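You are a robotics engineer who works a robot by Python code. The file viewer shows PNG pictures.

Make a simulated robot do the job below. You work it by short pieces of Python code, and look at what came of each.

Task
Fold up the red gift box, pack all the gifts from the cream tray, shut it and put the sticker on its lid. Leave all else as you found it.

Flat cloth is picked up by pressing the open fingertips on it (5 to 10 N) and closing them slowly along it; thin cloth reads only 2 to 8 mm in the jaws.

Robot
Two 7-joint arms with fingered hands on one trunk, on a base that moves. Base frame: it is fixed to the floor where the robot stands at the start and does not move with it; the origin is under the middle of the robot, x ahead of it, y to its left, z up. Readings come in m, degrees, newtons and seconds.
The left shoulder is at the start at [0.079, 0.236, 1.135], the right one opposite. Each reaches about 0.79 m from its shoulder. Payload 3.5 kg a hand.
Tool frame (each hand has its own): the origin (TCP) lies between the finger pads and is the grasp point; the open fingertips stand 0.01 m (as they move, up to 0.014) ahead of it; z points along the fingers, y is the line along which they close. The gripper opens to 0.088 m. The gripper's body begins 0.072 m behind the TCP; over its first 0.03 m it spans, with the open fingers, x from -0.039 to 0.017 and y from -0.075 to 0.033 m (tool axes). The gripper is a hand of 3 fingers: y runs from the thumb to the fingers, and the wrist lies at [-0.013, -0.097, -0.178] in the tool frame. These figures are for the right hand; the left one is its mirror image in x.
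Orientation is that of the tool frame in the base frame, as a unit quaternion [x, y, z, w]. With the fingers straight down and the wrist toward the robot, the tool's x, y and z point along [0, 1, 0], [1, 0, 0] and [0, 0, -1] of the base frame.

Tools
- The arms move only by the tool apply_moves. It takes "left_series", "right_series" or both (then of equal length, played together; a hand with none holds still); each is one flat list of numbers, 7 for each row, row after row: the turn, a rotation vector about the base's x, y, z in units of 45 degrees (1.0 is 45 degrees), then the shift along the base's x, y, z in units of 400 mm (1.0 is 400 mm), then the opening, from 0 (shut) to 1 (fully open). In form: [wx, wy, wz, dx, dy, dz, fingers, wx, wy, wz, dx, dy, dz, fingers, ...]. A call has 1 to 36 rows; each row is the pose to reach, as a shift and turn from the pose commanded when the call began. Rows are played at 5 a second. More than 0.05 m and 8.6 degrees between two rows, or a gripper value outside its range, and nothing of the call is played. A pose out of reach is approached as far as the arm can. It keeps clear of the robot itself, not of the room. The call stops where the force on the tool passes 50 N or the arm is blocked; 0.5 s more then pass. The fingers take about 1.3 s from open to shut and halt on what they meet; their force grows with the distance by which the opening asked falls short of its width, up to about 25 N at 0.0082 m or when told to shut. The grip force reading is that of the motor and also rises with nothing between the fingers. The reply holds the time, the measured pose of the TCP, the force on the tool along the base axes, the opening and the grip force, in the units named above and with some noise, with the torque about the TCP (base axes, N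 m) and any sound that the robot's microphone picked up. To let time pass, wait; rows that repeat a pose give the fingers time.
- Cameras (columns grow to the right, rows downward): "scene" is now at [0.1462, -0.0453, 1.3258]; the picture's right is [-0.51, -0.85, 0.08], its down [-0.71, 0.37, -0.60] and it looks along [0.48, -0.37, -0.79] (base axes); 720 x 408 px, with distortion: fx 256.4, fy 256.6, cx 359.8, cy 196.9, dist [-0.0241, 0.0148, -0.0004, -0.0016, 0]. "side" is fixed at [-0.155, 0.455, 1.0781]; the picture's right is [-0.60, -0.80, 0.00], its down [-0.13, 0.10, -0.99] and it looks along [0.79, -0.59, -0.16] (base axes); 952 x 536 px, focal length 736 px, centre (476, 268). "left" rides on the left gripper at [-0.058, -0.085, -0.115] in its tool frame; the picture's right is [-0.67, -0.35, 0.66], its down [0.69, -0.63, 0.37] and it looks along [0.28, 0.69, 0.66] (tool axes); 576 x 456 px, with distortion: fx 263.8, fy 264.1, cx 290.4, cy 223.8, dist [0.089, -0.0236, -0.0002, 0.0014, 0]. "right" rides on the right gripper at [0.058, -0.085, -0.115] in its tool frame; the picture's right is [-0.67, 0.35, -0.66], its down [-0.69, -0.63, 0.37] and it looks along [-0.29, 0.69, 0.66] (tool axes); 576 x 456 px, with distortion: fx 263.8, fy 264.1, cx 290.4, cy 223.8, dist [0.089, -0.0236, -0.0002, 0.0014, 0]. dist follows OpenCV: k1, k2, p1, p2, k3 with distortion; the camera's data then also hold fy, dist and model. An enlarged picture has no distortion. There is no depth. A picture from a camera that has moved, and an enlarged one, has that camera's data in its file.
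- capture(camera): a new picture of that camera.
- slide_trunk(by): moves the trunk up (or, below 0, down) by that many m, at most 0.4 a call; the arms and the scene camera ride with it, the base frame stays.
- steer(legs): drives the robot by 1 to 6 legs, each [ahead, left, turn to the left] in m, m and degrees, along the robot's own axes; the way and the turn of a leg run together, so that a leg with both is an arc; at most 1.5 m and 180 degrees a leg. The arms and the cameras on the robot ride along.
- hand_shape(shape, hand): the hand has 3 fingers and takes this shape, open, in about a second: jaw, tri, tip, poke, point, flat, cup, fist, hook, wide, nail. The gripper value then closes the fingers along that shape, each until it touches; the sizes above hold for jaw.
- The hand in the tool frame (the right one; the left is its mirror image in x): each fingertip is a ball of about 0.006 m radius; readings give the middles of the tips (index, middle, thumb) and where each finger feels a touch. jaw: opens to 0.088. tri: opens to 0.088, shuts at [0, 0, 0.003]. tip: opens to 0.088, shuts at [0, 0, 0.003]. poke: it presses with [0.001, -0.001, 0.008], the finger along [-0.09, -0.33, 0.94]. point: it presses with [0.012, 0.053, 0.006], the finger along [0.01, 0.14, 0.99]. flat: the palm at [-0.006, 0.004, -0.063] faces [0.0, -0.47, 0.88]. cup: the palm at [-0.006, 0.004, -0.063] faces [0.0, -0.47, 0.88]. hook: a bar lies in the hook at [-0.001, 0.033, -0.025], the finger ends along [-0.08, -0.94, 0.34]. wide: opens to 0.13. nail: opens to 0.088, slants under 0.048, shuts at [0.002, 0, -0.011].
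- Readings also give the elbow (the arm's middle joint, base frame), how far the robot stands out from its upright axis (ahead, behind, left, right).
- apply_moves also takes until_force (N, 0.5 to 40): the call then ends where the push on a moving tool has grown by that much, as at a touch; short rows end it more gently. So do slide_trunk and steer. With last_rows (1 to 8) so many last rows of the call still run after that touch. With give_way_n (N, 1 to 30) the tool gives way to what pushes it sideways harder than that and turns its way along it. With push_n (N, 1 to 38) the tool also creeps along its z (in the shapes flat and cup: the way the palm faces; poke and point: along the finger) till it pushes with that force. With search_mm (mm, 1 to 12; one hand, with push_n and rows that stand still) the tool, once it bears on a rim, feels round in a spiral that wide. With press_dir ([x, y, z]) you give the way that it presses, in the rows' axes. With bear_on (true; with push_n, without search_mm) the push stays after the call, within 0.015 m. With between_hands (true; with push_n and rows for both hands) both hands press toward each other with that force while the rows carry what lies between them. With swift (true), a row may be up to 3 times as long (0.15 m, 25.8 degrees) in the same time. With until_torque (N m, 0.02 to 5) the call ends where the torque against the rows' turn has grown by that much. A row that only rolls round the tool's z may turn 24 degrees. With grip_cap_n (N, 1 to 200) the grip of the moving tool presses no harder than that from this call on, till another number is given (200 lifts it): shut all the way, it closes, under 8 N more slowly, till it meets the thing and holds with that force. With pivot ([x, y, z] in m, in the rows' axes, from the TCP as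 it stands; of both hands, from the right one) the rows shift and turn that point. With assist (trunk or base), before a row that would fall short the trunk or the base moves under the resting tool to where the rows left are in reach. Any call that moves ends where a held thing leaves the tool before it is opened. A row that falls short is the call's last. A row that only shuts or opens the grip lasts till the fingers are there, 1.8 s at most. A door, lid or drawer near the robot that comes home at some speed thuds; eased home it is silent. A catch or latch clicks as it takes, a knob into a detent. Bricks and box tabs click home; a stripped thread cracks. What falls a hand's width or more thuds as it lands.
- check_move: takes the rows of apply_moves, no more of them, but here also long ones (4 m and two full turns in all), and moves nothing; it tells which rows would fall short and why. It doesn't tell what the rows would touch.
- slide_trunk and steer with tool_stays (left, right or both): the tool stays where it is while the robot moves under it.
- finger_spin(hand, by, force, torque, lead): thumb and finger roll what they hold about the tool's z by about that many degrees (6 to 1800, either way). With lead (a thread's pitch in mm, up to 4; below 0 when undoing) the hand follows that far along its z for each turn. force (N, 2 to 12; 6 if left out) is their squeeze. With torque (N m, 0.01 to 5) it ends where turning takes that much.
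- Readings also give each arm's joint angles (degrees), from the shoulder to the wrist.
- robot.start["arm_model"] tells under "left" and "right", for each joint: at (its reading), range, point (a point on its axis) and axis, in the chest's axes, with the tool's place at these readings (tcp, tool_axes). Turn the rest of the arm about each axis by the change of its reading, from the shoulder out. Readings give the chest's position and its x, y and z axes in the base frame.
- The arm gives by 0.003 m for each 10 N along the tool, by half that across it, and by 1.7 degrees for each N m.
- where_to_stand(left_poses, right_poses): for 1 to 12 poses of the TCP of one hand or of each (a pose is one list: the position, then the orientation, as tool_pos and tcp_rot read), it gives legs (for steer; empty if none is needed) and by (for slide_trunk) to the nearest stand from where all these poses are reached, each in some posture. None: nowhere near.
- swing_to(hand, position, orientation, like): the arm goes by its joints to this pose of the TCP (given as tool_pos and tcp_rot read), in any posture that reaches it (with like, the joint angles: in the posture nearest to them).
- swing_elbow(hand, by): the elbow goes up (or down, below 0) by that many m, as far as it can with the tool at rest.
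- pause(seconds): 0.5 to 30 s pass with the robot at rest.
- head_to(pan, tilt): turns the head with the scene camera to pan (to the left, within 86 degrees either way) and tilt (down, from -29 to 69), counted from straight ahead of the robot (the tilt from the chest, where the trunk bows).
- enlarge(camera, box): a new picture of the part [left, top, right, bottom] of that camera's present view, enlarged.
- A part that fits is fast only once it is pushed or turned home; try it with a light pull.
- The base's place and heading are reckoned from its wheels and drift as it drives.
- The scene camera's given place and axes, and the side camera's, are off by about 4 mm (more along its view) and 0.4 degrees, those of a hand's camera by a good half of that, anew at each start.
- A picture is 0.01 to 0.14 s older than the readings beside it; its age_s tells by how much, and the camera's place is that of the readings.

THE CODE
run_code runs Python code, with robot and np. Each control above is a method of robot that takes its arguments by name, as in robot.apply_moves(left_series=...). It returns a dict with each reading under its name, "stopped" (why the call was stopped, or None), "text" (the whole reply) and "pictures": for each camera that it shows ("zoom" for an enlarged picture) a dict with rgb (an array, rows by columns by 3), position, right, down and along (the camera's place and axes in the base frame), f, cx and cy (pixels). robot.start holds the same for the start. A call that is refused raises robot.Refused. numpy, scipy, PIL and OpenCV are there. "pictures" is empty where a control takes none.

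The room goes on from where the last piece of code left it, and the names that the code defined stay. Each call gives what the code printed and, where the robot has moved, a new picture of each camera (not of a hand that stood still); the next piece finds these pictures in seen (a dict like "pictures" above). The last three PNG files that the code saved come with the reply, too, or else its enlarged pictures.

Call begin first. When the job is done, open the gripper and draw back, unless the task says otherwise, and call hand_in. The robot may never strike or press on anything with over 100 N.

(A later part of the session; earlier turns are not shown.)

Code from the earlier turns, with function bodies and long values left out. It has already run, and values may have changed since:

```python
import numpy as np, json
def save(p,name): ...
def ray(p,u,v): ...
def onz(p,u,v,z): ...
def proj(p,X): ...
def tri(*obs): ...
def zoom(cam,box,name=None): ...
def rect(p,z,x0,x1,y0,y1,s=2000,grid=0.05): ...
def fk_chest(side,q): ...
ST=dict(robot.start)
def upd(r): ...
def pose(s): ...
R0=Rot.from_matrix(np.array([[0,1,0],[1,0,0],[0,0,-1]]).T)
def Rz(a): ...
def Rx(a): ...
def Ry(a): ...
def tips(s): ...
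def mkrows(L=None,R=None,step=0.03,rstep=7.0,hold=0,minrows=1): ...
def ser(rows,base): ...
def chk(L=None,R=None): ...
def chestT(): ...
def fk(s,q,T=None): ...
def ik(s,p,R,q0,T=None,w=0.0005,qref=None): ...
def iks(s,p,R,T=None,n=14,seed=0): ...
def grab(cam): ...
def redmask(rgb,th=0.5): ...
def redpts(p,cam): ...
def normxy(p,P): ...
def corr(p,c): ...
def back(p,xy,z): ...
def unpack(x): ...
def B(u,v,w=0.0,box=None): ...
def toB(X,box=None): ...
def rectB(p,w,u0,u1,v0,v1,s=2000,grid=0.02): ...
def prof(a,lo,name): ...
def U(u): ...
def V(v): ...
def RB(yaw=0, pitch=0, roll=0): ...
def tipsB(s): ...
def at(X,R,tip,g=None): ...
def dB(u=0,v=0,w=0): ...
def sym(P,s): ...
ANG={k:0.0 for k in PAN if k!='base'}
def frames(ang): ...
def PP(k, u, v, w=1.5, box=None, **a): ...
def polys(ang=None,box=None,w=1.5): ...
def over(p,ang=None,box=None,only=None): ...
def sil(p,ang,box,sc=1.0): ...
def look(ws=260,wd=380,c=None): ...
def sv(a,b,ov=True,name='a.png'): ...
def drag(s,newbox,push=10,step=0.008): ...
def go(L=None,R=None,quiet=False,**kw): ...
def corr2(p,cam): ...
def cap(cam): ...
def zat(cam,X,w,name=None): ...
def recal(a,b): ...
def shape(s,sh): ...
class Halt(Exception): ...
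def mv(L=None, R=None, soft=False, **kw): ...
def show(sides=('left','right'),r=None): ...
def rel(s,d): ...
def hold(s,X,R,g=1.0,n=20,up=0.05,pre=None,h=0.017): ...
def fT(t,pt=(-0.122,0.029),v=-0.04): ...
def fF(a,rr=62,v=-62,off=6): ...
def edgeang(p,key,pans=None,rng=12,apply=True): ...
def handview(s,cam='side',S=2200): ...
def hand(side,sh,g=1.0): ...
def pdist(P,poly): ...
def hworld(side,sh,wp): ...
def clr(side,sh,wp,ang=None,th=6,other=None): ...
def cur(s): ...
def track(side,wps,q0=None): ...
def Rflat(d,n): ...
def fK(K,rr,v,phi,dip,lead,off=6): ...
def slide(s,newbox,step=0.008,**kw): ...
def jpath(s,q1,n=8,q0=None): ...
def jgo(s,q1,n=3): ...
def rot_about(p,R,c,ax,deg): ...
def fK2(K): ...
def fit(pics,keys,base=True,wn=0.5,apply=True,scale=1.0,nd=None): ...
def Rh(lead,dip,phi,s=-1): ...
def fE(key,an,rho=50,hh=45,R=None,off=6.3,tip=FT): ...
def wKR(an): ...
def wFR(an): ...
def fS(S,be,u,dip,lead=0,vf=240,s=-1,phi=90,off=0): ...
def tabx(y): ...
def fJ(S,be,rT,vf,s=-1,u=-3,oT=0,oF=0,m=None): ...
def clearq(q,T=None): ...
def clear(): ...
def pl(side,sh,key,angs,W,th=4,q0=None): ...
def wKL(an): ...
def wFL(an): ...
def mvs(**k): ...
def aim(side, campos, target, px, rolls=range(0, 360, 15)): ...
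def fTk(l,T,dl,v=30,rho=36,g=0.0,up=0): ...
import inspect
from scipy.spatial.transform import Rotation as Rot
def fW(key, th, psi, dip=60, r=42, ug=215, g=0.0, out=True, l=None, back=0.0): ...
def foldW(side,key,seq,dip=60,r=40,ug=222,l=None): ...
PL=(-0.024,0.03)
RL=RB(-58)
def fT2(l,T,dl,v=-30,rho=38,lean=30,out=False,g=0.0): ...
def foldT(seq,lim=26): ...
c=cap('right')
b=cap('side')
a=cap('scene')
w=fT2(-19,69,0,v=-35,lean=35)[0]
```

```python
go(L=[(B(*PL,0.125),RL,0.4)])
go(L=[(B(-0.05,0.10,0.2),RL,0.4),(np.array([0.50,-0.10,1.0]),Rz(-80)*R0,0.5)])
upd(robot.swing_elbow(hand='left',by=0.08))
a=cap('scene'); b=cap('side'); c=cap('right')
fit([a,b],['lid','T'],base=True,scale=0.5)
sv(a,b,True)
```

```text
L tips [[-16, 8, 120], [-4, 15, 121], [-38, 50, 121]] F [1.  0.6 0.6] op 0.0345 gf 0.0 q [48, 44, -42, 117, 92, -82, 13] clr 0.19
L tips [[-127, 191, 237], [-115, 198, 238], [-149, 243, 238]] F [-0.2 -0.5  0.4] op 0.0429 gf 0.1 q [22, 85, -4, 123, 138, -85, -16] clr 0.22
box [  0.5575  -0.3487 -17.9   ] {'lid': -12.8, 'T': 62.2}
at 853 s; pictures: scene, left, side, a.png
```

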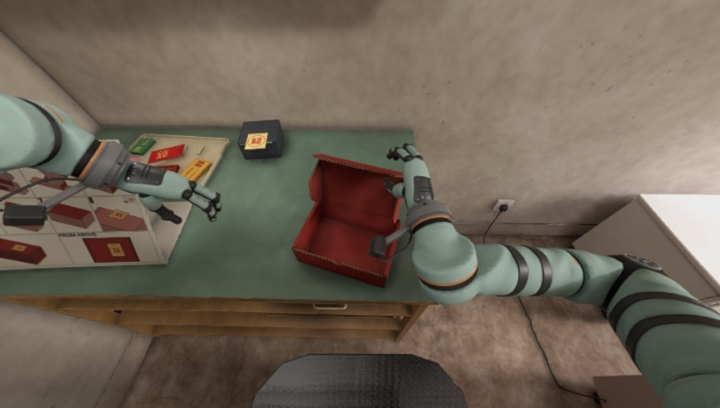

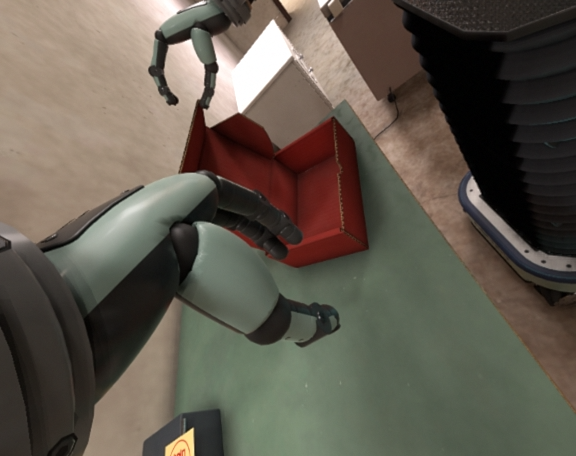

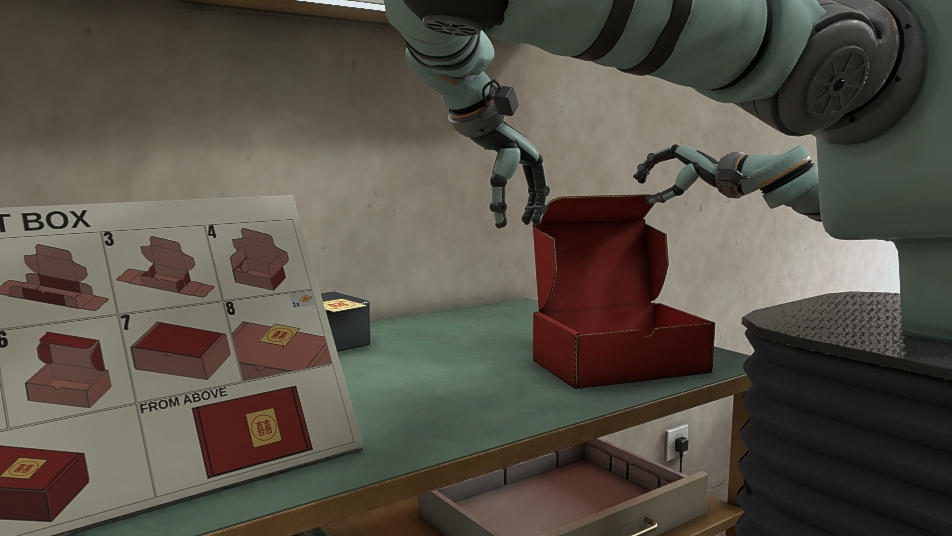

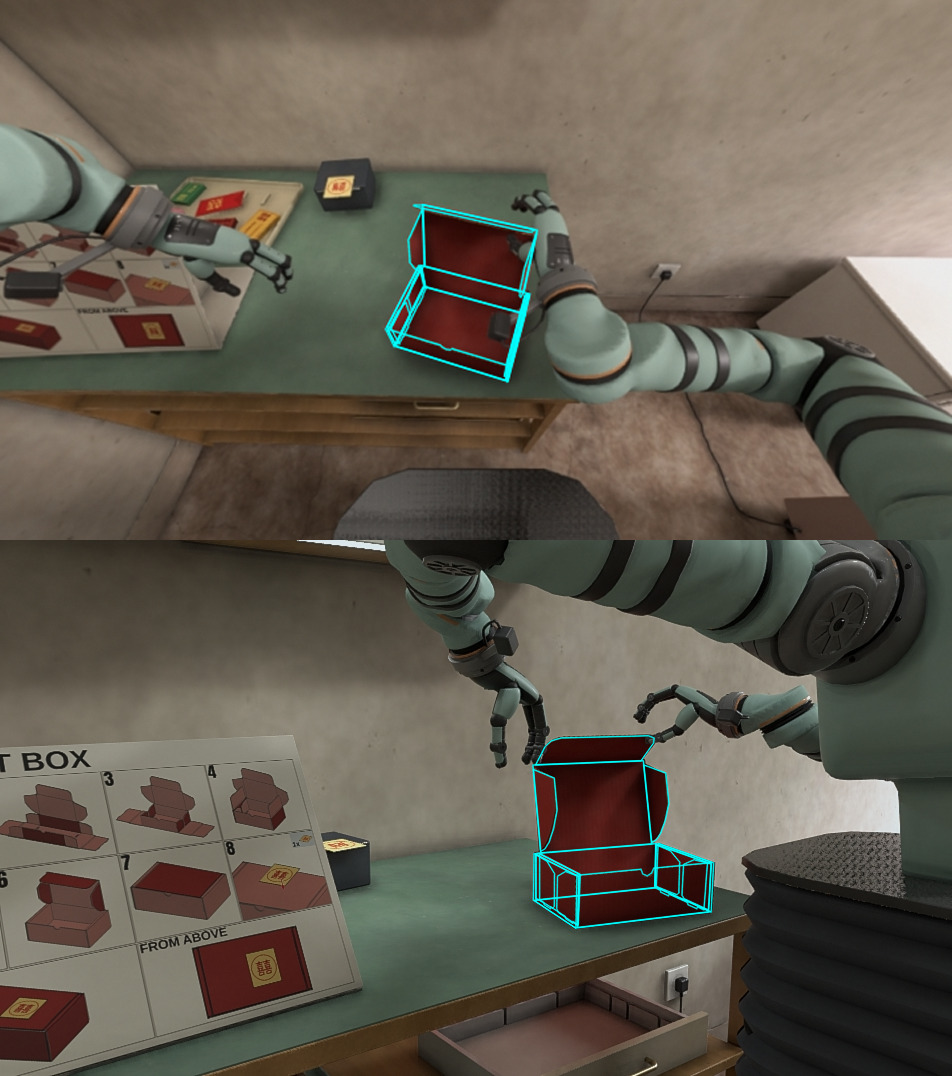

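```python
p,R=pose('right')[:2]
hr=(np.array([0.52,-0.55,1.04]),Rz(50)*R0,0.5)
m=(p+[-0.02,-0.05,0.04],R,0.4)
chk(R=[m,hr])
go(R=[m,hr])
c=aim.__code__; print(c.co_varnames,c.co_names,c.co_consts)
c=clearq.__code__; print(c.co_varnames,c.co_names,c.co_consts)
c=fk.__code__; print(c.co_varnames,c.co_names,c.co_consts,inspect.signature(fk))
c=chestT.__code__; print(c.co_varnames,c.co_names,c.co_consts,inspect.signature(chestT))
print(chestT())
print(fk('left',np.array(ST['left_joint angles'])))
print(robot.start['arm_model']['left'])
print(robot.start['chest position'],robot.start['chest axes'],robot.start['stands out'],robot.start['trunk travel left (down, up)'])
```

```text
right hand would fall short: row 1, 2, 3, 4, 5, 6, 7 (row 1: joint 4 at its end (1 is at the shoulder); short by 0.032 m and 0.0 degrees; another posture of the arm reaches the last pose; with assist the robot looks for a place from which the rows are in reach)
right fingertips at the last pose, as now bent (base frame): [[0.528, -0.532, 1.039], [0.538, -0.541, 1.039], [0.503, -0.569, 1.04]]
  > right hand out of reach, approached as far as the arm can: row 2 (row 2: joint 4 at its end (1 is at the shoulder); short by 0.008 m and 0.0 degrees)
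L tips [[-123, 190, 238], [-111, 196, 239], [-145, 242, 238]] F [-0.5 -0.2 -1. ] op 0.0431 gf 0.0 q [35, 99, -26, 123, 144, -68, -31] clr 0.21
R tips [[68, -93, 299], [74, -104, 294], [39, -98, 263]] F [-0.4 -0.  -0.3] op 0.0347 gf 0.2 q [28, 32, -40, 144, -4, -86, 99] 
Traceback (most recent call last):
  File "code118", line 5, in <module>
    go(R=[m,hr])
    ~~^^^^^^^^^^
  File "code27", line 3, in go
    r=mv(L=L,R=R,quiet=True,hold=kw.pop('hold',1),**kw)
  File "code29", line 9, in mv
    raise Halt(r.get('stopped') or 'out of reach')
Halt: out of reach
at 854 s; pictures: scene, right, side
```

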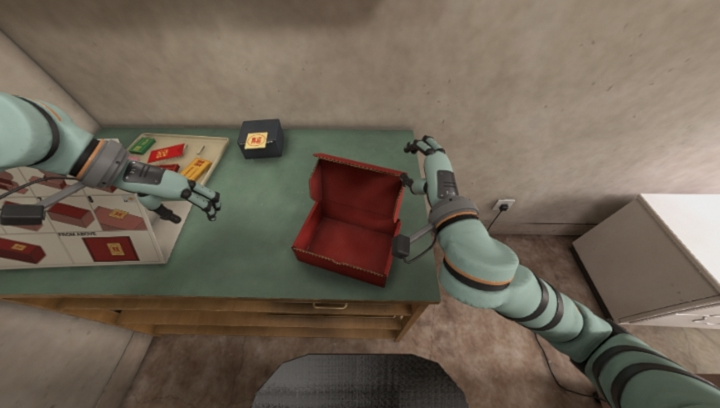

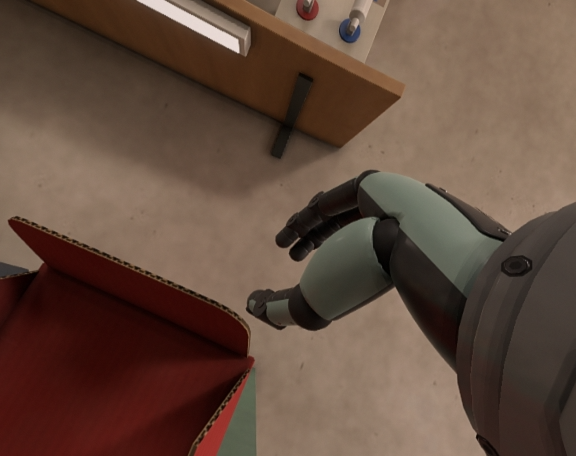

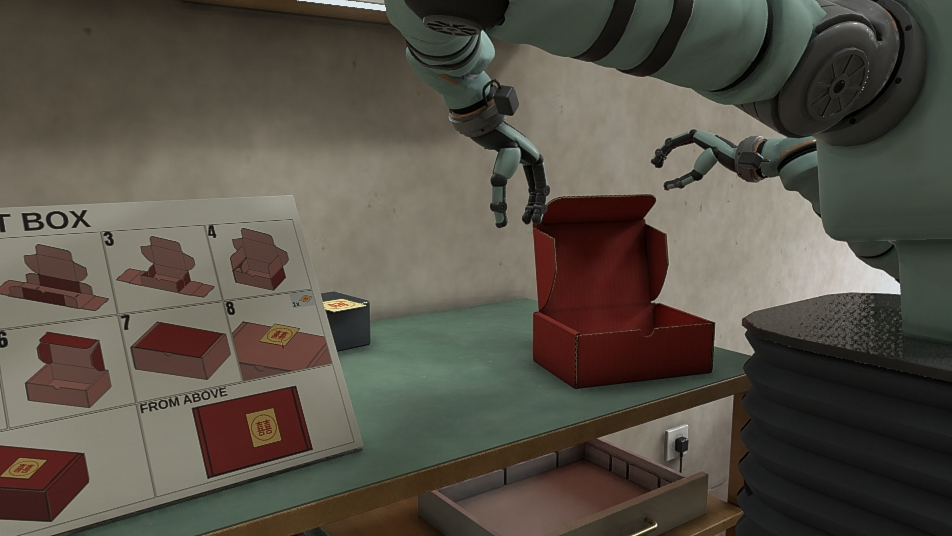

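```python
def cgo(L=None,R=None,**kw):
    import io,contextlib
    buf=io.StringIO()
    with contextlib.redirect_stdout(buf): r=chk(L=L,R=R)
    if 'every row is in reach' not in r['text']:
        print(r['text'][:400]); raise Halt('check failed')
    return go(L=L,R=R,**kw)
p,R=pose('right')[:2]
hr=(np.array([0.58,-0.58,1.02]),Rz(50)*R0,0.5)
m=(p+[0.02,-0.09,0.0],R,0.4)
cgo(R=[m,hr])
c=aim.__code__; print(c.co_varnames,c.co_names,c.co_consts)
c=clearq.__code__; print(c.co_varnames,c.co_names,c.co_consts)
c=fk.__code__; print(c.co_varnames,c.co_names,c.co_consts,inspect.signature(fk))
c=chestT.__code__; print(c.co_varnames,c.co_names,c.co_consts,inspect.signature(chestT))
print(chestT())
print(fk('left',np.array(ST['left_joint angles'])))
print(robot.start['arm_model']['left'])
print(robot.start['chest position'],robot.start['chest axes'],robot.start['stands out'],robot.start['trunk travel left (down, up)'])
```

```text
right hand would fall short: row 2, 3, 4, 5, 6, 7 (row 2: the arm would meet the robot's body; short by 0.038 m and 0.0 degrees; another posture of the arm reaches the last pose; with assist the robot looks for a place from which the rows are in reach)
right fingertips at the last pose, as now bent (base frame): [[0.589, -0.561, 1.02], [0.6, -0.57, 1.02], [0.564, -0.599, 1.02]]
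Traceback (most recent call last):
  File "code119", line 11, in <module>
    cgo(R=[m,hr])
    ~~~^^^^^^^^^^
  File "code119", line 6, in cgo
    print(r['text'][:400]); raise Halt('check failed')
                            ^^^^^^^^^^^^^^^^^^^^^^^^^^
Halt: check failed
at 854 s; pictures: scene, side
```

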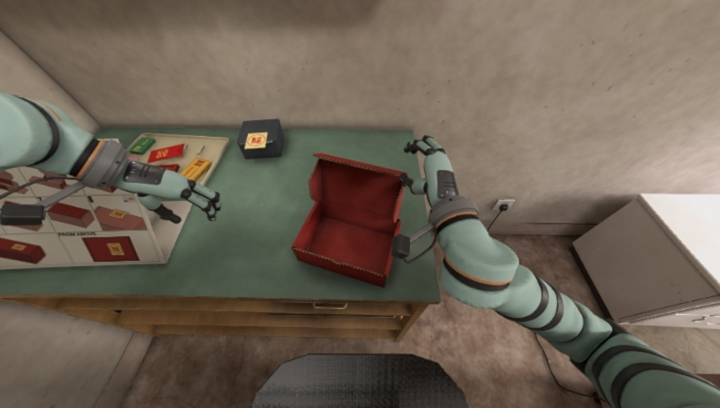

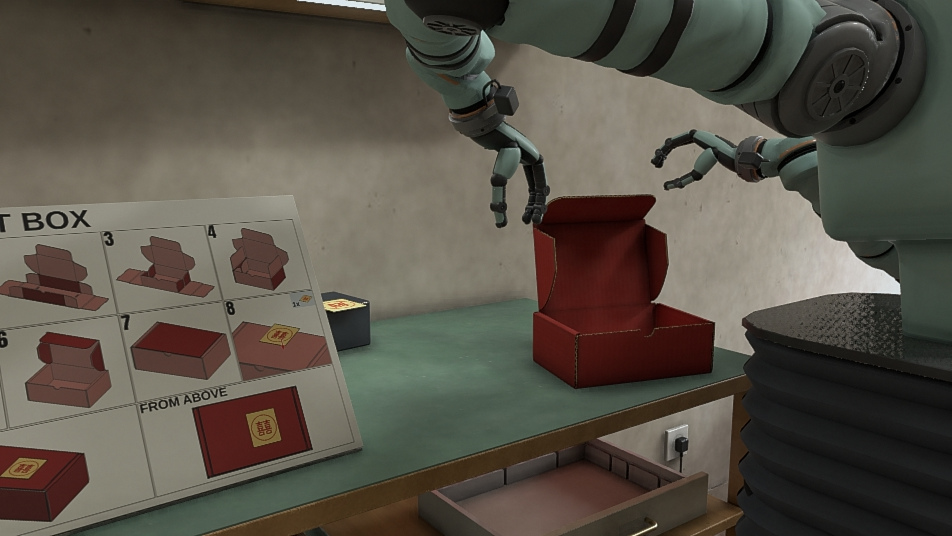

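```python
upd(robot.swing_elbow(hand='right',by=0.15)); print(ST['right_joint angles'],ST['right_elbow'])
p,R=pose('right')[:2]
hr=(np.array([0.60,-0.58,1.02]),Rz(60)*R0,0.5)
m=(p+[0.05,-0.07,0.0],R,0.4)
try: cgo(R=[m,hr])
except Halt as e: print(e)
c=aim.__code__; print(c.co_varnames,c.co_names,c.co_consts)
c=clearq.__code__; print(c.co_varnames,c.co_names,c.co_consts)
c=fk.__code__; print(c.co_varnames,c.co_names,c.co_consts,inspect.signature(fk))
c=chestT.__code__; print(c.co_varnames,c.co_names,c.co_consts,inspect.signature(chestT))
print(chestT())
print(fk('left',np.array(ST['left_joint angles'])))
print(robot.start['arm_model']['left'])
print(robot.start['chest position'],robot.start['chest axes'],robot.start['stands out'],robot.start['trunk travel left (down, up)'])
```

```text
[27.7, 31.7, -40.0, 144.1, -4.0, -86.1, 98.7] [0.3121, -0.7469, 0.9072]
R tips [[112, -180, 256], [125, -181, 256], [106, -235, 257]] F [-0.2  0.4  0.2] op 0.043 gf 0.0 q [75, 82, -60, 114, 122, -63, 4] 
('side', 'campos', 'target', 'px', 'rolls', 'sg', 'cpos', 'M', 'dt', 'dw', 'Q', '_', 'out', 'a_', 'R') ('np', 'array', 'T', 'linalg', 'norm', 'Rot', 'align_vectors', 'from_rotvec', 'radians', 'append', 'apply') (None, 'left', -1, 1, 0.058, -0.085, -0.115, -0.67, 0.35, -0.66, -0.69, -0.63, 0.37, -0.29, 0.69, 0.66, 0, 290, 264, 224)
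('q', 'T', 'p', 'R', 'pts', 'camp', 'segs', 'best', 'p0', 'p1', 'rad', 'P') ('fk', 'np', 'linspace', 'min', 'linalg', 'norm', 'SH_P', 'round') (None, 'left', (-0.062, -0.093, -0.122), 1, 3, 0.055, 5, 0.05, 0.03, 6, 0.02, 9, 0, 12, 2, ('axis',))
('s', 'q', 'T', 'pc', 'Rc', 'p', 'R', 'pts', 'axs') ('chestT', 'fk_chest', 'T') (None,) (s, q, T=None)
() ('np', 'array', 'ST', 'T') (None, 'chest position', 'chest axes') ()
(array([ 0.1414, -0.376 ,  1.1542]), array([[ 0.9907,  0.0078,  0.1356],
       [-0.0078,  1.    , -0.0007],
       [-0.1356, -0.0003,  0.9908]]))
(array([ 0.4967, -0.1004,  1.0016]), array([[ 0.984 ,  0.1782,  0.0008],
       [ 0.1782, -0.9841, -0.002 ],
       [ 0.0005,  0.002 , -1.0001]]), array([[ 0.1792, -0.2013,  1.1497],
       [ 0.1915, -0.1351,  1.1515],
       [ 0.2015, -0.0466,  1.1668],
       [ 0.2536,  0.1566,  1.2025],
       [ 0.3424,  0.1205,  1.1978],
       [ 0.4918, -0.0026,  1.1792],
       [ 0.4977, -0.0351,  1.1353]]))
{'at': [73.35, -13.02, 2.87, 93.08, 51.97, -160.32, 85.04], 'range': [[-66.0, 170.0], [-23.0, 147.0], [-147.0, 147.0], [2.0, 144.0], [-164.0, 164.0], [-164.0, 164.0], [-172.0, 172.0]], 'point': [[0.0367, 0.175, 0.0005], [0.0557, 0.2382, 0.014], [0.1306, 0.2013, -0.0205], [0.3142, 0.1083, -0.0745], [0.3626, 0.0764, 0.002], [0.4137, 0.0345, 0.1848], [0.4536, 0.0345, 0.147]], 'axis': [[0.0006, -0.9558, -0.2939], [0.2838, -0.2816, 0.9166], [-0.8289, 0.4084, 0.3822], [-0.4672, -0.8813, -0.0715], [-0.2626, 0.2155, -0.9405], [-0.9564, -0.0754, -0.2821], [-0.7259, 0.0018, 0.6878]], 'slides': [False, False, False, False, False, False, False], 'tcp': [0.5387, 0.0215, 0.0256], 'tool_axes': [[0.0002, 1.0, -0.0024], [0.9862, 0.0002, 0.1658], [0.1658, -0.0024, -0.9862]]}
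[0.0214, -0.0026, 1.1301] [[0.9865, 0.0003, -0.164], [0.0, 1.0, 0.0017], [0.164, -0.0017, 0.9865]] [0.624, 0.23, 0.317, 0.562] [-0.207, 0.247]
at 859 s; pictures: scene, right, side
```

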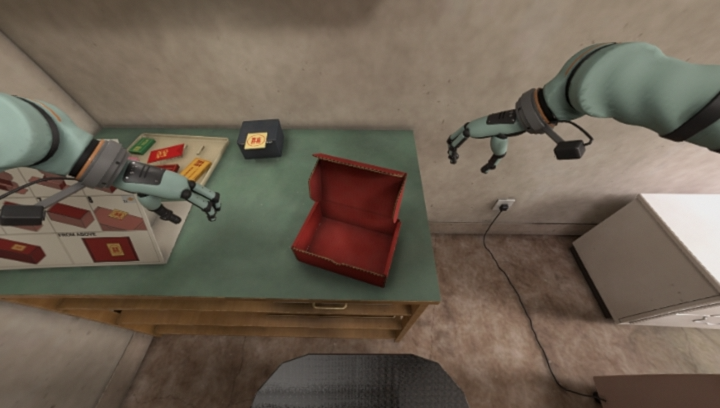

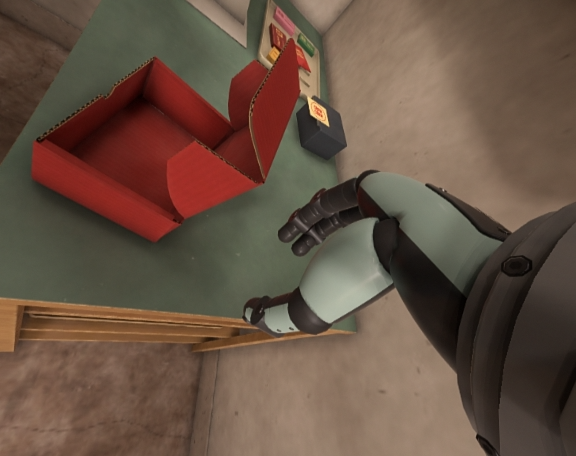

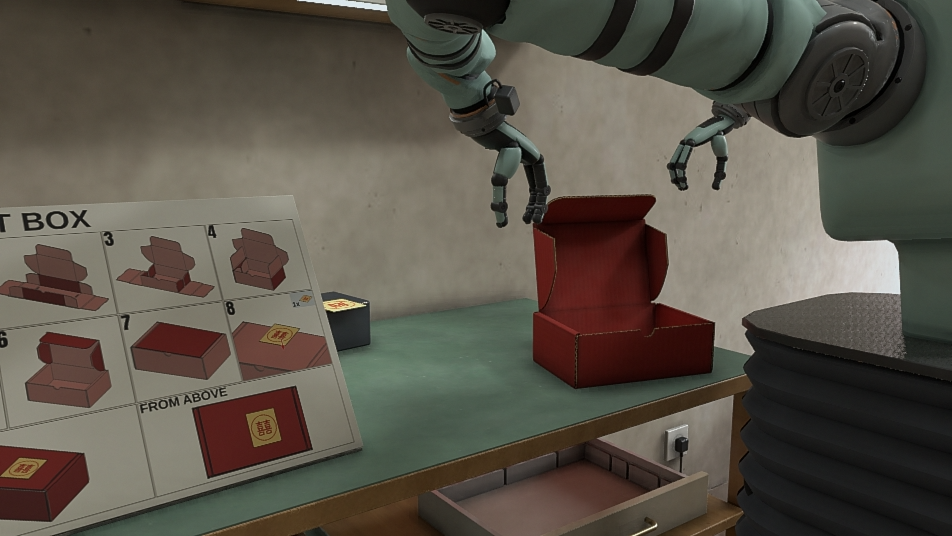

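```python
out=aim('left',np.array([0.72,-0.03,1.08]),np.array([0.87,0.27,0.77]),(440,210),rolls=range(-30,61,15))
print(type(out),out[0])
for o in out:
    ro,p,R=o[0],o[1],o[2]
    p0,R0_=pose('left')[:2]
    W=[(p0+(p-p0)*t,Rot.from_rotvec((R*R0_.inv()).as_rotvec()*t)*R0_,0.5) for t in (0.25,0.5,0.75,1)]
    tr=track('left',W)
    print(ro,np.round(p,3),np.round(R.apply([0,0,1]),2),tr[-1],[float(clearq(np.array(t[0]))) for t in tr])
```

```text
<class 'list'> (array([0.8361, 0.0354, 1.0022]), Rotation.from_matrix(array([[ 0.8822,  0.3697,  0.2915],
                            [-0.1476, -0.3708,  0.9169],
                            [ 0.4471, -0.852 , -0.2725]])), -30)
Traceback (most recent call last):
  File "code121", line 6, in <module>
    W=[(p0+(p-p0)*t,Rot.from_rotvec((R*R0_.inv()).as_rotvec()*t)*R0_,0.5) for t in (0.25,0.5,0.75,1)]
            ~^~~
TypeError: unsupported operand type(s) for -: 'scipy.spatial.transform._rotation.Rotation' and 'float'
at 859 s; pictures: none, as the robot has not moved
```

```python
out=aim('left',np.array([0.72,-0.03,1.08]),np.array([0.87,0.27,0.77]),(440,210),rolls=range(-30,76,15))
p0,R0_=pose('left')[:2]
for p,R,ro in out:
    W=[(p0+(p-p0)*t,Rot.from_rotvec((R*R0_.inv()).as_rotvec()*t)*R0_,0.5) for t in (0.25,0.5,0.75,1)]
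    tr=track('left',W)
    print(ro,np.round(p,3),np.round(R.apply([0,0,1]),2),tr[-1],[float(clearq(np.array(t[0]))) for t in tr])
    print('   ',robot.check_move(left_series=ser(mkrows('left',[(p,R,0.5)]) ) ) if False else '')
```

```text
-30 [0.836 0.035 1.002] [ 0.29  0.92 -0.27] ([84, 45, -65, 48, 70, -89, -39], np.float64(0.0)) [0.155, 0.106, 0.098, 0.14]
    
-15 [0.832 0.022 0.988] [ 0.41  0.88 -0.26] ([83, 44, -66, 50, 73, -92, -51], np.float64(0.0)) [0.157, 0.117, 0.113, 0.142]
    
0 [0.823 0.012 0.973] [ 0.51  0.82 -0.26] ([81, 45, -66, 53, 76, -96, -61], np.float64(0.0)) [0.163, 0.118, 0.117, 0.134]
    
15 [0.81  0.004 0.96 ] [ 0.6   0.74 -0.29] ([79, 46, -66, 58, 79, -101, -70], np.float64(0.0)) [0.158, 0.119, 0.118, 0.135]
    
30 [0.794 0.001 0.948] [ 0.67  0.65 -0.34] ([77, 48, -65, 64, 81, -107, -79], np.float64(0.0)) [0.165, 0.127, 0.119, 0.138]
    
45 [0.776 0.001 0.94 ] [ 0.72  0.56 -0.41] ([74, 50, -64, 70, 84, -114, -88], np.float64(0.0)) [0.167, 0.124, 0.116, 0.135]
    
60 [0.757 0.005 0.934] [ 0.73  0.47 -0.49] ([72, 52, -62, 75, 87, -121, -97], np.float64(0.0)) [0.166, 0.121, 0.102, 0.125]
    
75 [0.739 0.012 0.933] [ 0.72  0.39 -0.58] ([69, 55, -60, 81, 89, -128, -107], np.float64(0.0)) [0.165, 0.118, 0.092, 0.107]
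at 859 s; pictures: none, as the robot has not moved
```

```python
p,R,ro=out[4]
mid=(np.array([0.64,-0.09,1.01]),Rot.from_rotvec((R*R0_.inv()).as_rotvec()*0.5)*R0_,0.5)
cgo(L=[mid,(p,R,0.5)])
t1=cap('left')
z1=zat('left',np.array([0.87,0.26,0.775]),250)
print(z1['rgb'].shape,z1['position'])
save(rect(z1,0.778,0.70,1.03,0.04,0.46,2400),'r.png') if False else None
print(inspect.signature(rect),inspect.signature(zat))
```

```text
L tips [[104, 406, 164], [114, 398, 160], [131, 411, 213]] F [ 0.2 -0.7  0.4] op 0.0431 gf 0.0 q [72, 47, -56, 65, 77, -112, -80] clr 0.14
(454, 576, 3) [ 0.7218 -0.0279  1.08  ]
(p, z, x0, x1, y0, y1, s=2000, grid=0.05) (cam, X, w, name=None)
at 863 s; pictures: scene, left, side, 861_zoom.png
```

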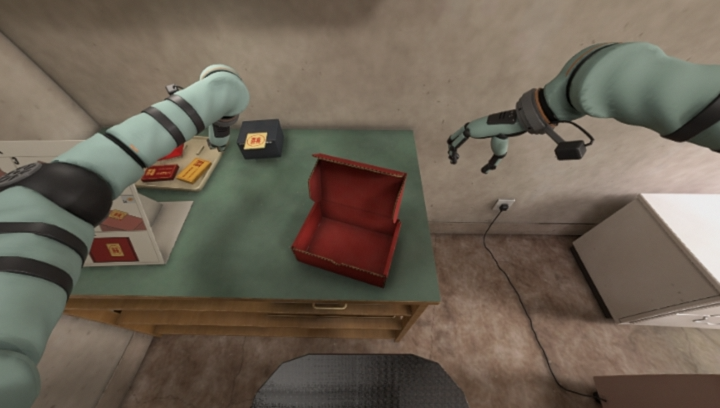

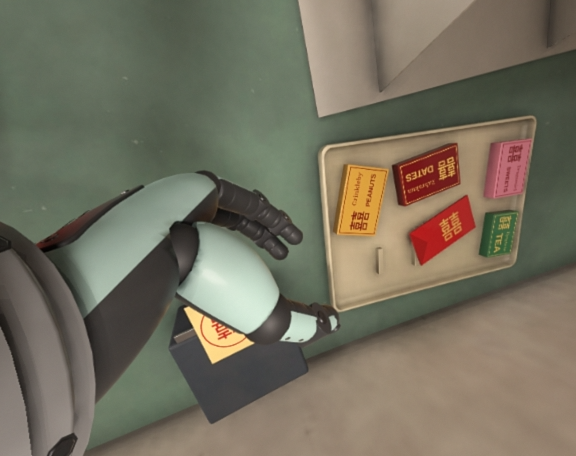

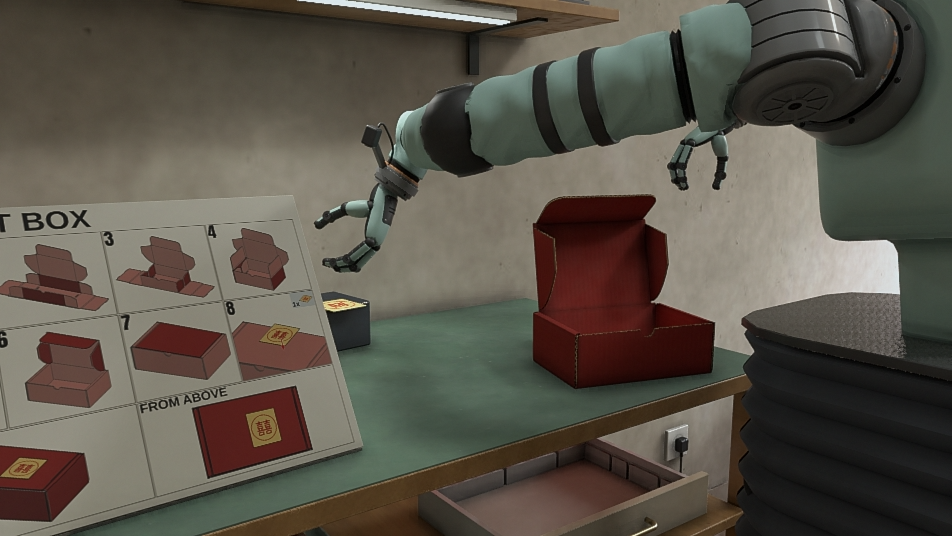

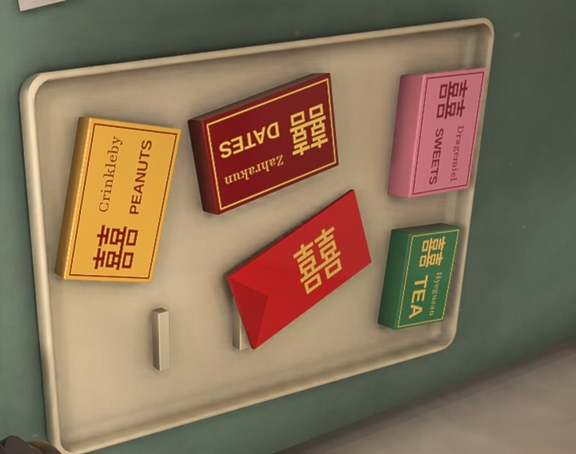

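```python
G0={'pea':(0.82,0.137,0.78),'dat':(0.81,0.243,0.78),'env':(0.893,0.257,0.77),'tea':(0.93,0.36,0.78),'swe':(0.83,0.37,0.78)}
V1={k:zat('left',np.array(v),110) for k,v in G0.items()}
V1['stk']=zat('left',np.array([0.89,-0.055,0.835]),170)
V1['all']=z1; V1['full']=t1
out2=aim('left',np.array([0.80,-0.12,1.0]),np.array([0.87,0.27,0.77]),(450,210),rolls=range(-15,76,15))
p0,R0_=pose('left')[:2]
for p,R,ro in out2:
    tr=track('left',[(p,R,0.5)])
    print(ro,np.round(p,3),np.round(R.apply([0,0,1]),2),tr[-1],[float(clearq(np.array(t[0]))) for t in tr])
def mosaic(ps,name,cols=3):
    ims=[p['rgb'][:454,:576] if isinstance(p,dict) else p[:454,:576] for p in ps]
    ims=[np.pad(i,((0,454-i.shape[0]),(0,576-i.shape[1]),(0,0))) for i in ims]
    while len(ims)%cols: ims.append(np.zeros_like(ims[0]))
    save(np.vstack([np.hstack(ims[i:i+cols]) for i in range(0,len(ims),cols)]),name)
mosaic([V1[k] for k in ['pea','dat','env','tea','swe','stk']],'m.png')
```

```text
-15 [ 0.899 -0.022  0.934] [ 0.15  0.99 -0.05] ([86, 19, -72, 11, 53, -73, -45], np.float64(0.537)) [0.193]
0 [ 0.894 -0.032  0.916] [ 0.26  0.96 -0.06] ([84, 18, -69, 11, 54, -75, -59], np.float64(0.543)) [0.189]
15 [ 0.885 -0.04   0.899] [ 0.37  0.92 -0.09] ([84, 17, -74, 11, 62, -78, -71], np.float64(0.52)) [0.193]
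30 [ 0.871 -0.046  0.885] [ 0.46  0.87 -0.15] ([83, 16, -79, 11, 69, -82, -83], np.float64(0.47)) [0.197]
45 [ 0.854 -0.049  0.874] [ 0.53  0.82 -0.23] ([82, 15, -78, 11, 70, -88, -94], np.float64(0.395)) [0.189]
60 [ 0.834 -0.05   0.867] [ 0.57  0.75 -0.32] ([82, 14, -77, 11, 72, -95, -105], np.float64(0.301)) [0.188]
75 [ 0.813 -0.047  0.865] [ 0.59  0.69 -0.42] ([81, 14, -75, 11, 71, -102, -115], np.float64(0.192)) [0.173]
at 863 s; pictures: m.png
```

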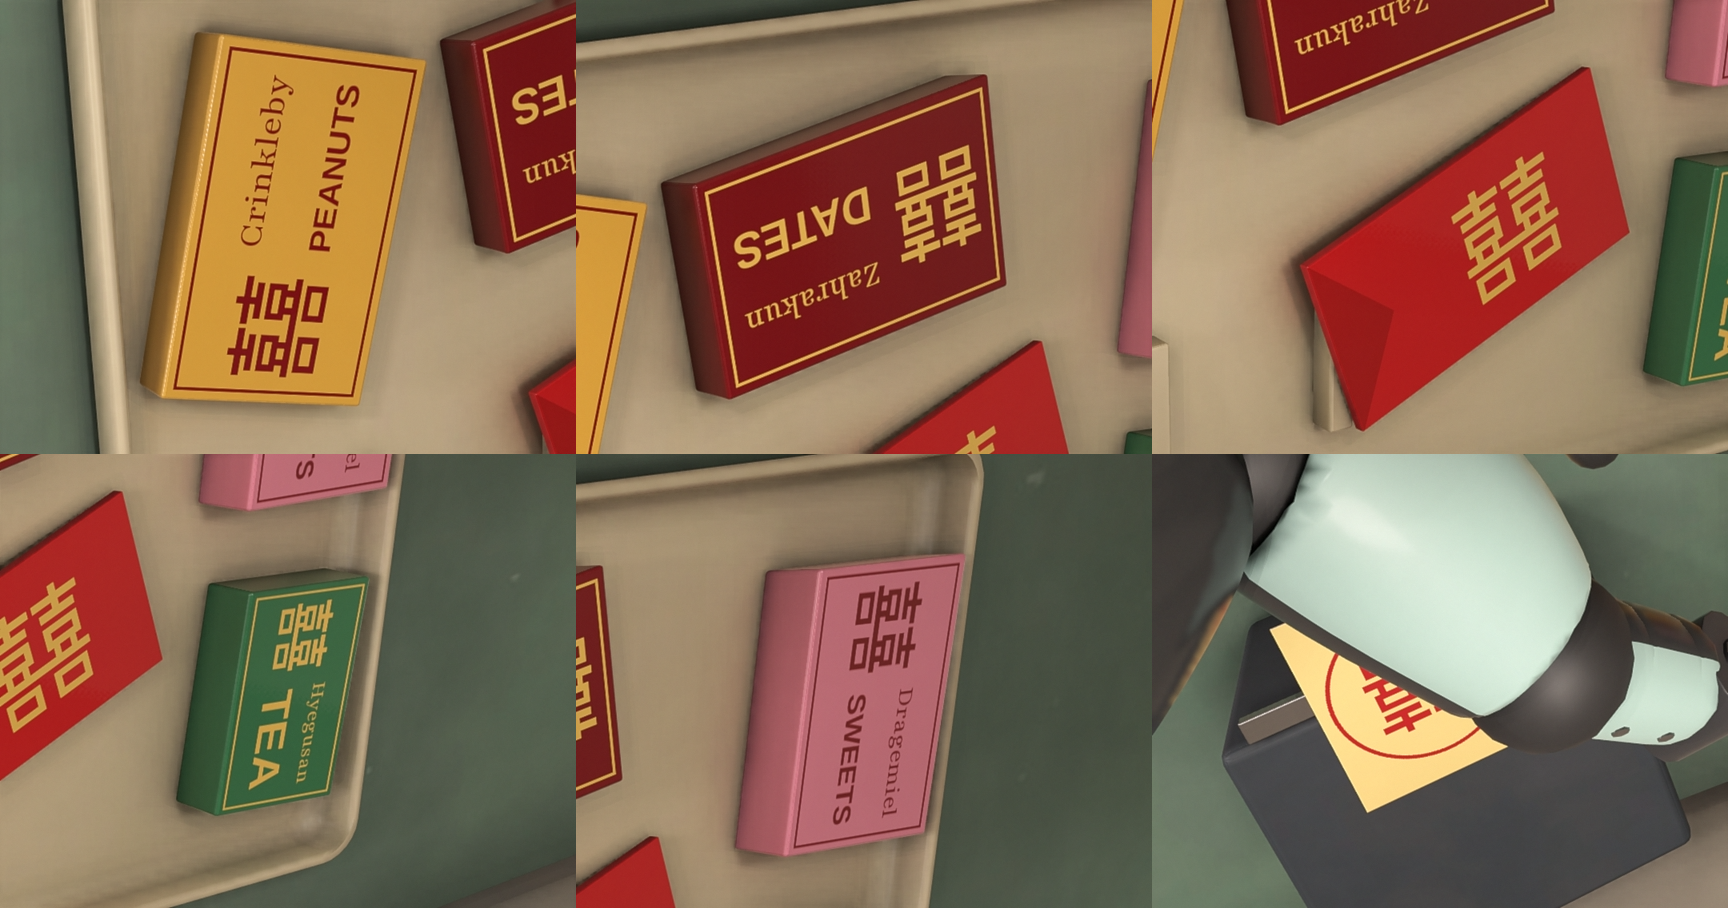

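```python
hl=(np.array([0.52,-0.16,1.02]),Rz(-80)*R0,0.5)
p0,R0_=pose('left')[:2]
mid=(np.array([0.64,-0.10,1.02]),Rot.from_rotvec((hl[1]*R0_.inv()).as_rotvec()*0.5)*R0_,0.5)
cgo(L=[mid,hl])
upd(robot.head_to(pan=35,tilt=30))
V2={k:zat('scene',np.array(v),62) for k,v in G0.items()}
V2['stk']=zat('scene',np.array([0.89,-0.055,0.835]),70)
print(V2['pea']['rgb'].shape,V2['pea']['position'])
def mosaic(ps,name,cols=3):
    ims=[p['rgb'] if isinstance(p,dict) else p for p in ps]
    H=max(i.shape[0] for i in ims); Wd=max(i.shape[1] for i in ims)
    ims=[np.pad(i,((0,H-i.shape[0]),(0,Wd-i.shape[1]),(0,0))) for i in ims]
    while len(ims)%cols: ims.append(np.zeros_like(ims[0]))
    save(np.vstack([np.hstack(ims[i:i+cols]) for i in range(0,len(ims),cols)]),name)
mosaic([V2[k] for k in ['pea','dat','env','tea','swe','stk']],'m.png',cols=2)
```

```text
L tips [[-85, 140, 255], [-73, 146, 256], [-107, 191, 255]] F [-0.1  0.1 -0.1] op 0.0431 gf 0.0 q [47, 83, -28, 124, 134, -78, -9] clr 0.24
(411, 720, 3) [ 0.2636 -0.3292  1.3809]
at 870 s; pictures: scene, left, side, m.png
```

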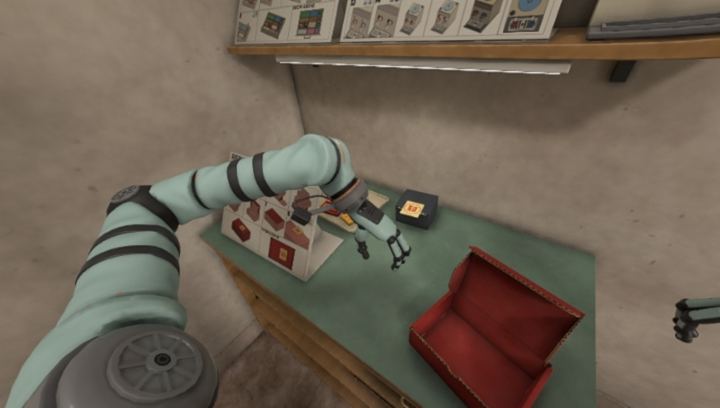

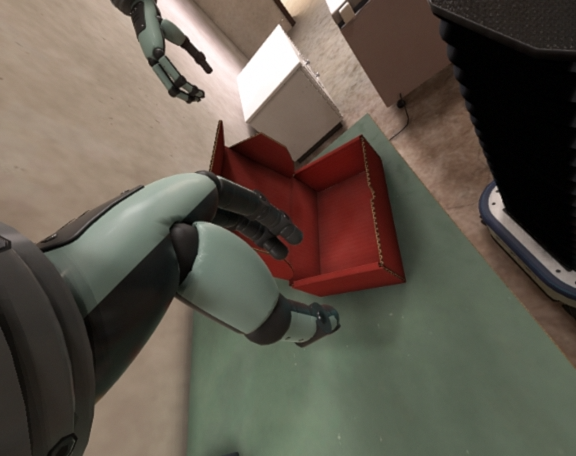

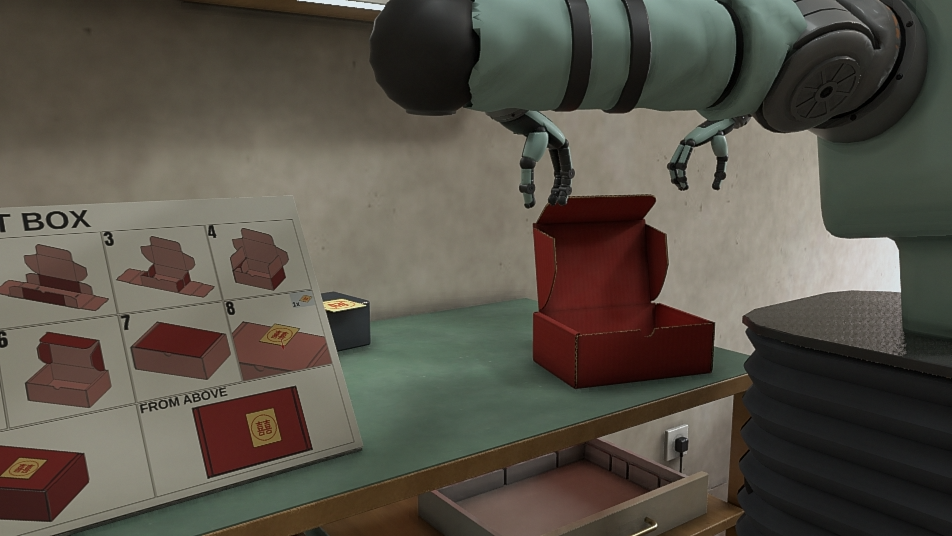

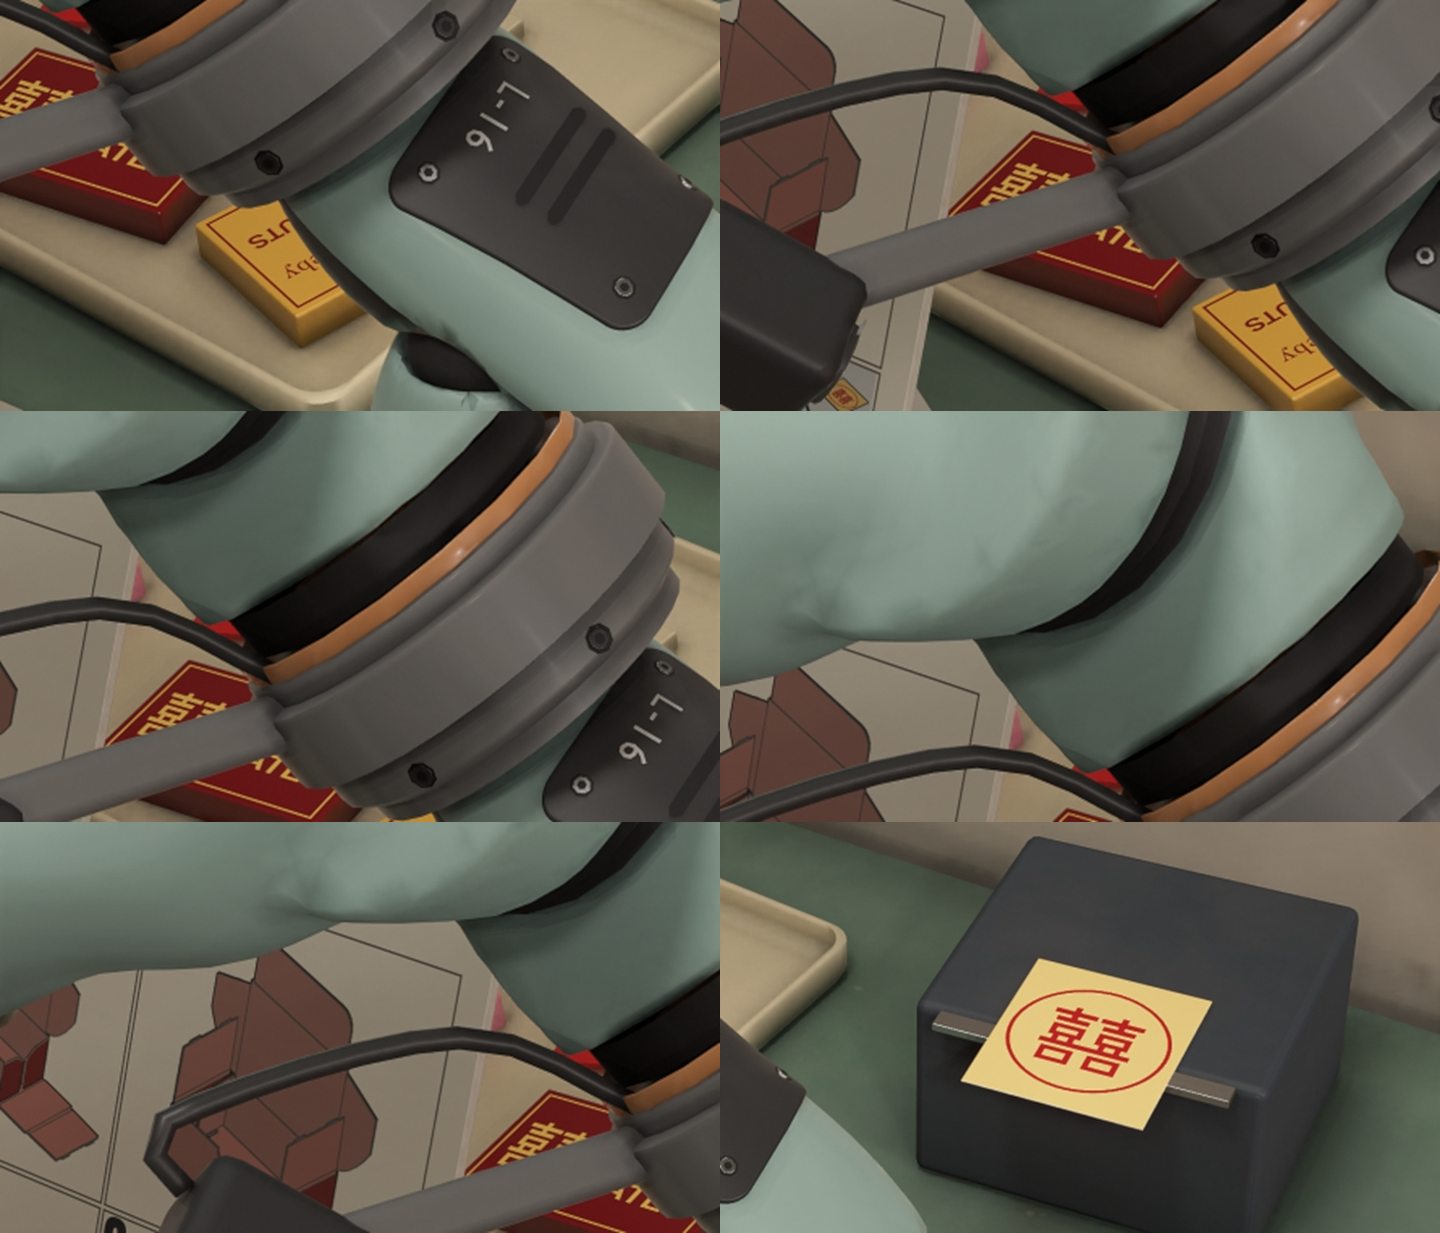

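```python
cgo(L=[(np.array([0.49,-0.15,0.87]),Rz(-75)*R0,0.5)])
V2={k:zat('scene',np.array(v),62) for k,v in G0.items()}
V2['stk']=zat('scene',np.array([0.89,-0.055,0.835]),70)
mosaic([V2[k] for k in ['pea','dat','env','tea','swe','stk']],'m.png',cols=2)
```

```text
L tips [[-114, 142, 108], [-102, 149, 109], [-140, 192, 108]] F [-0.3 -0.2  0. ] op 0.0431 gf 0.1 q [25, 78, -32, 126, 107, -61, -17] clr 0.19
at 872 s; pictures: scene, left, side, m.png
```

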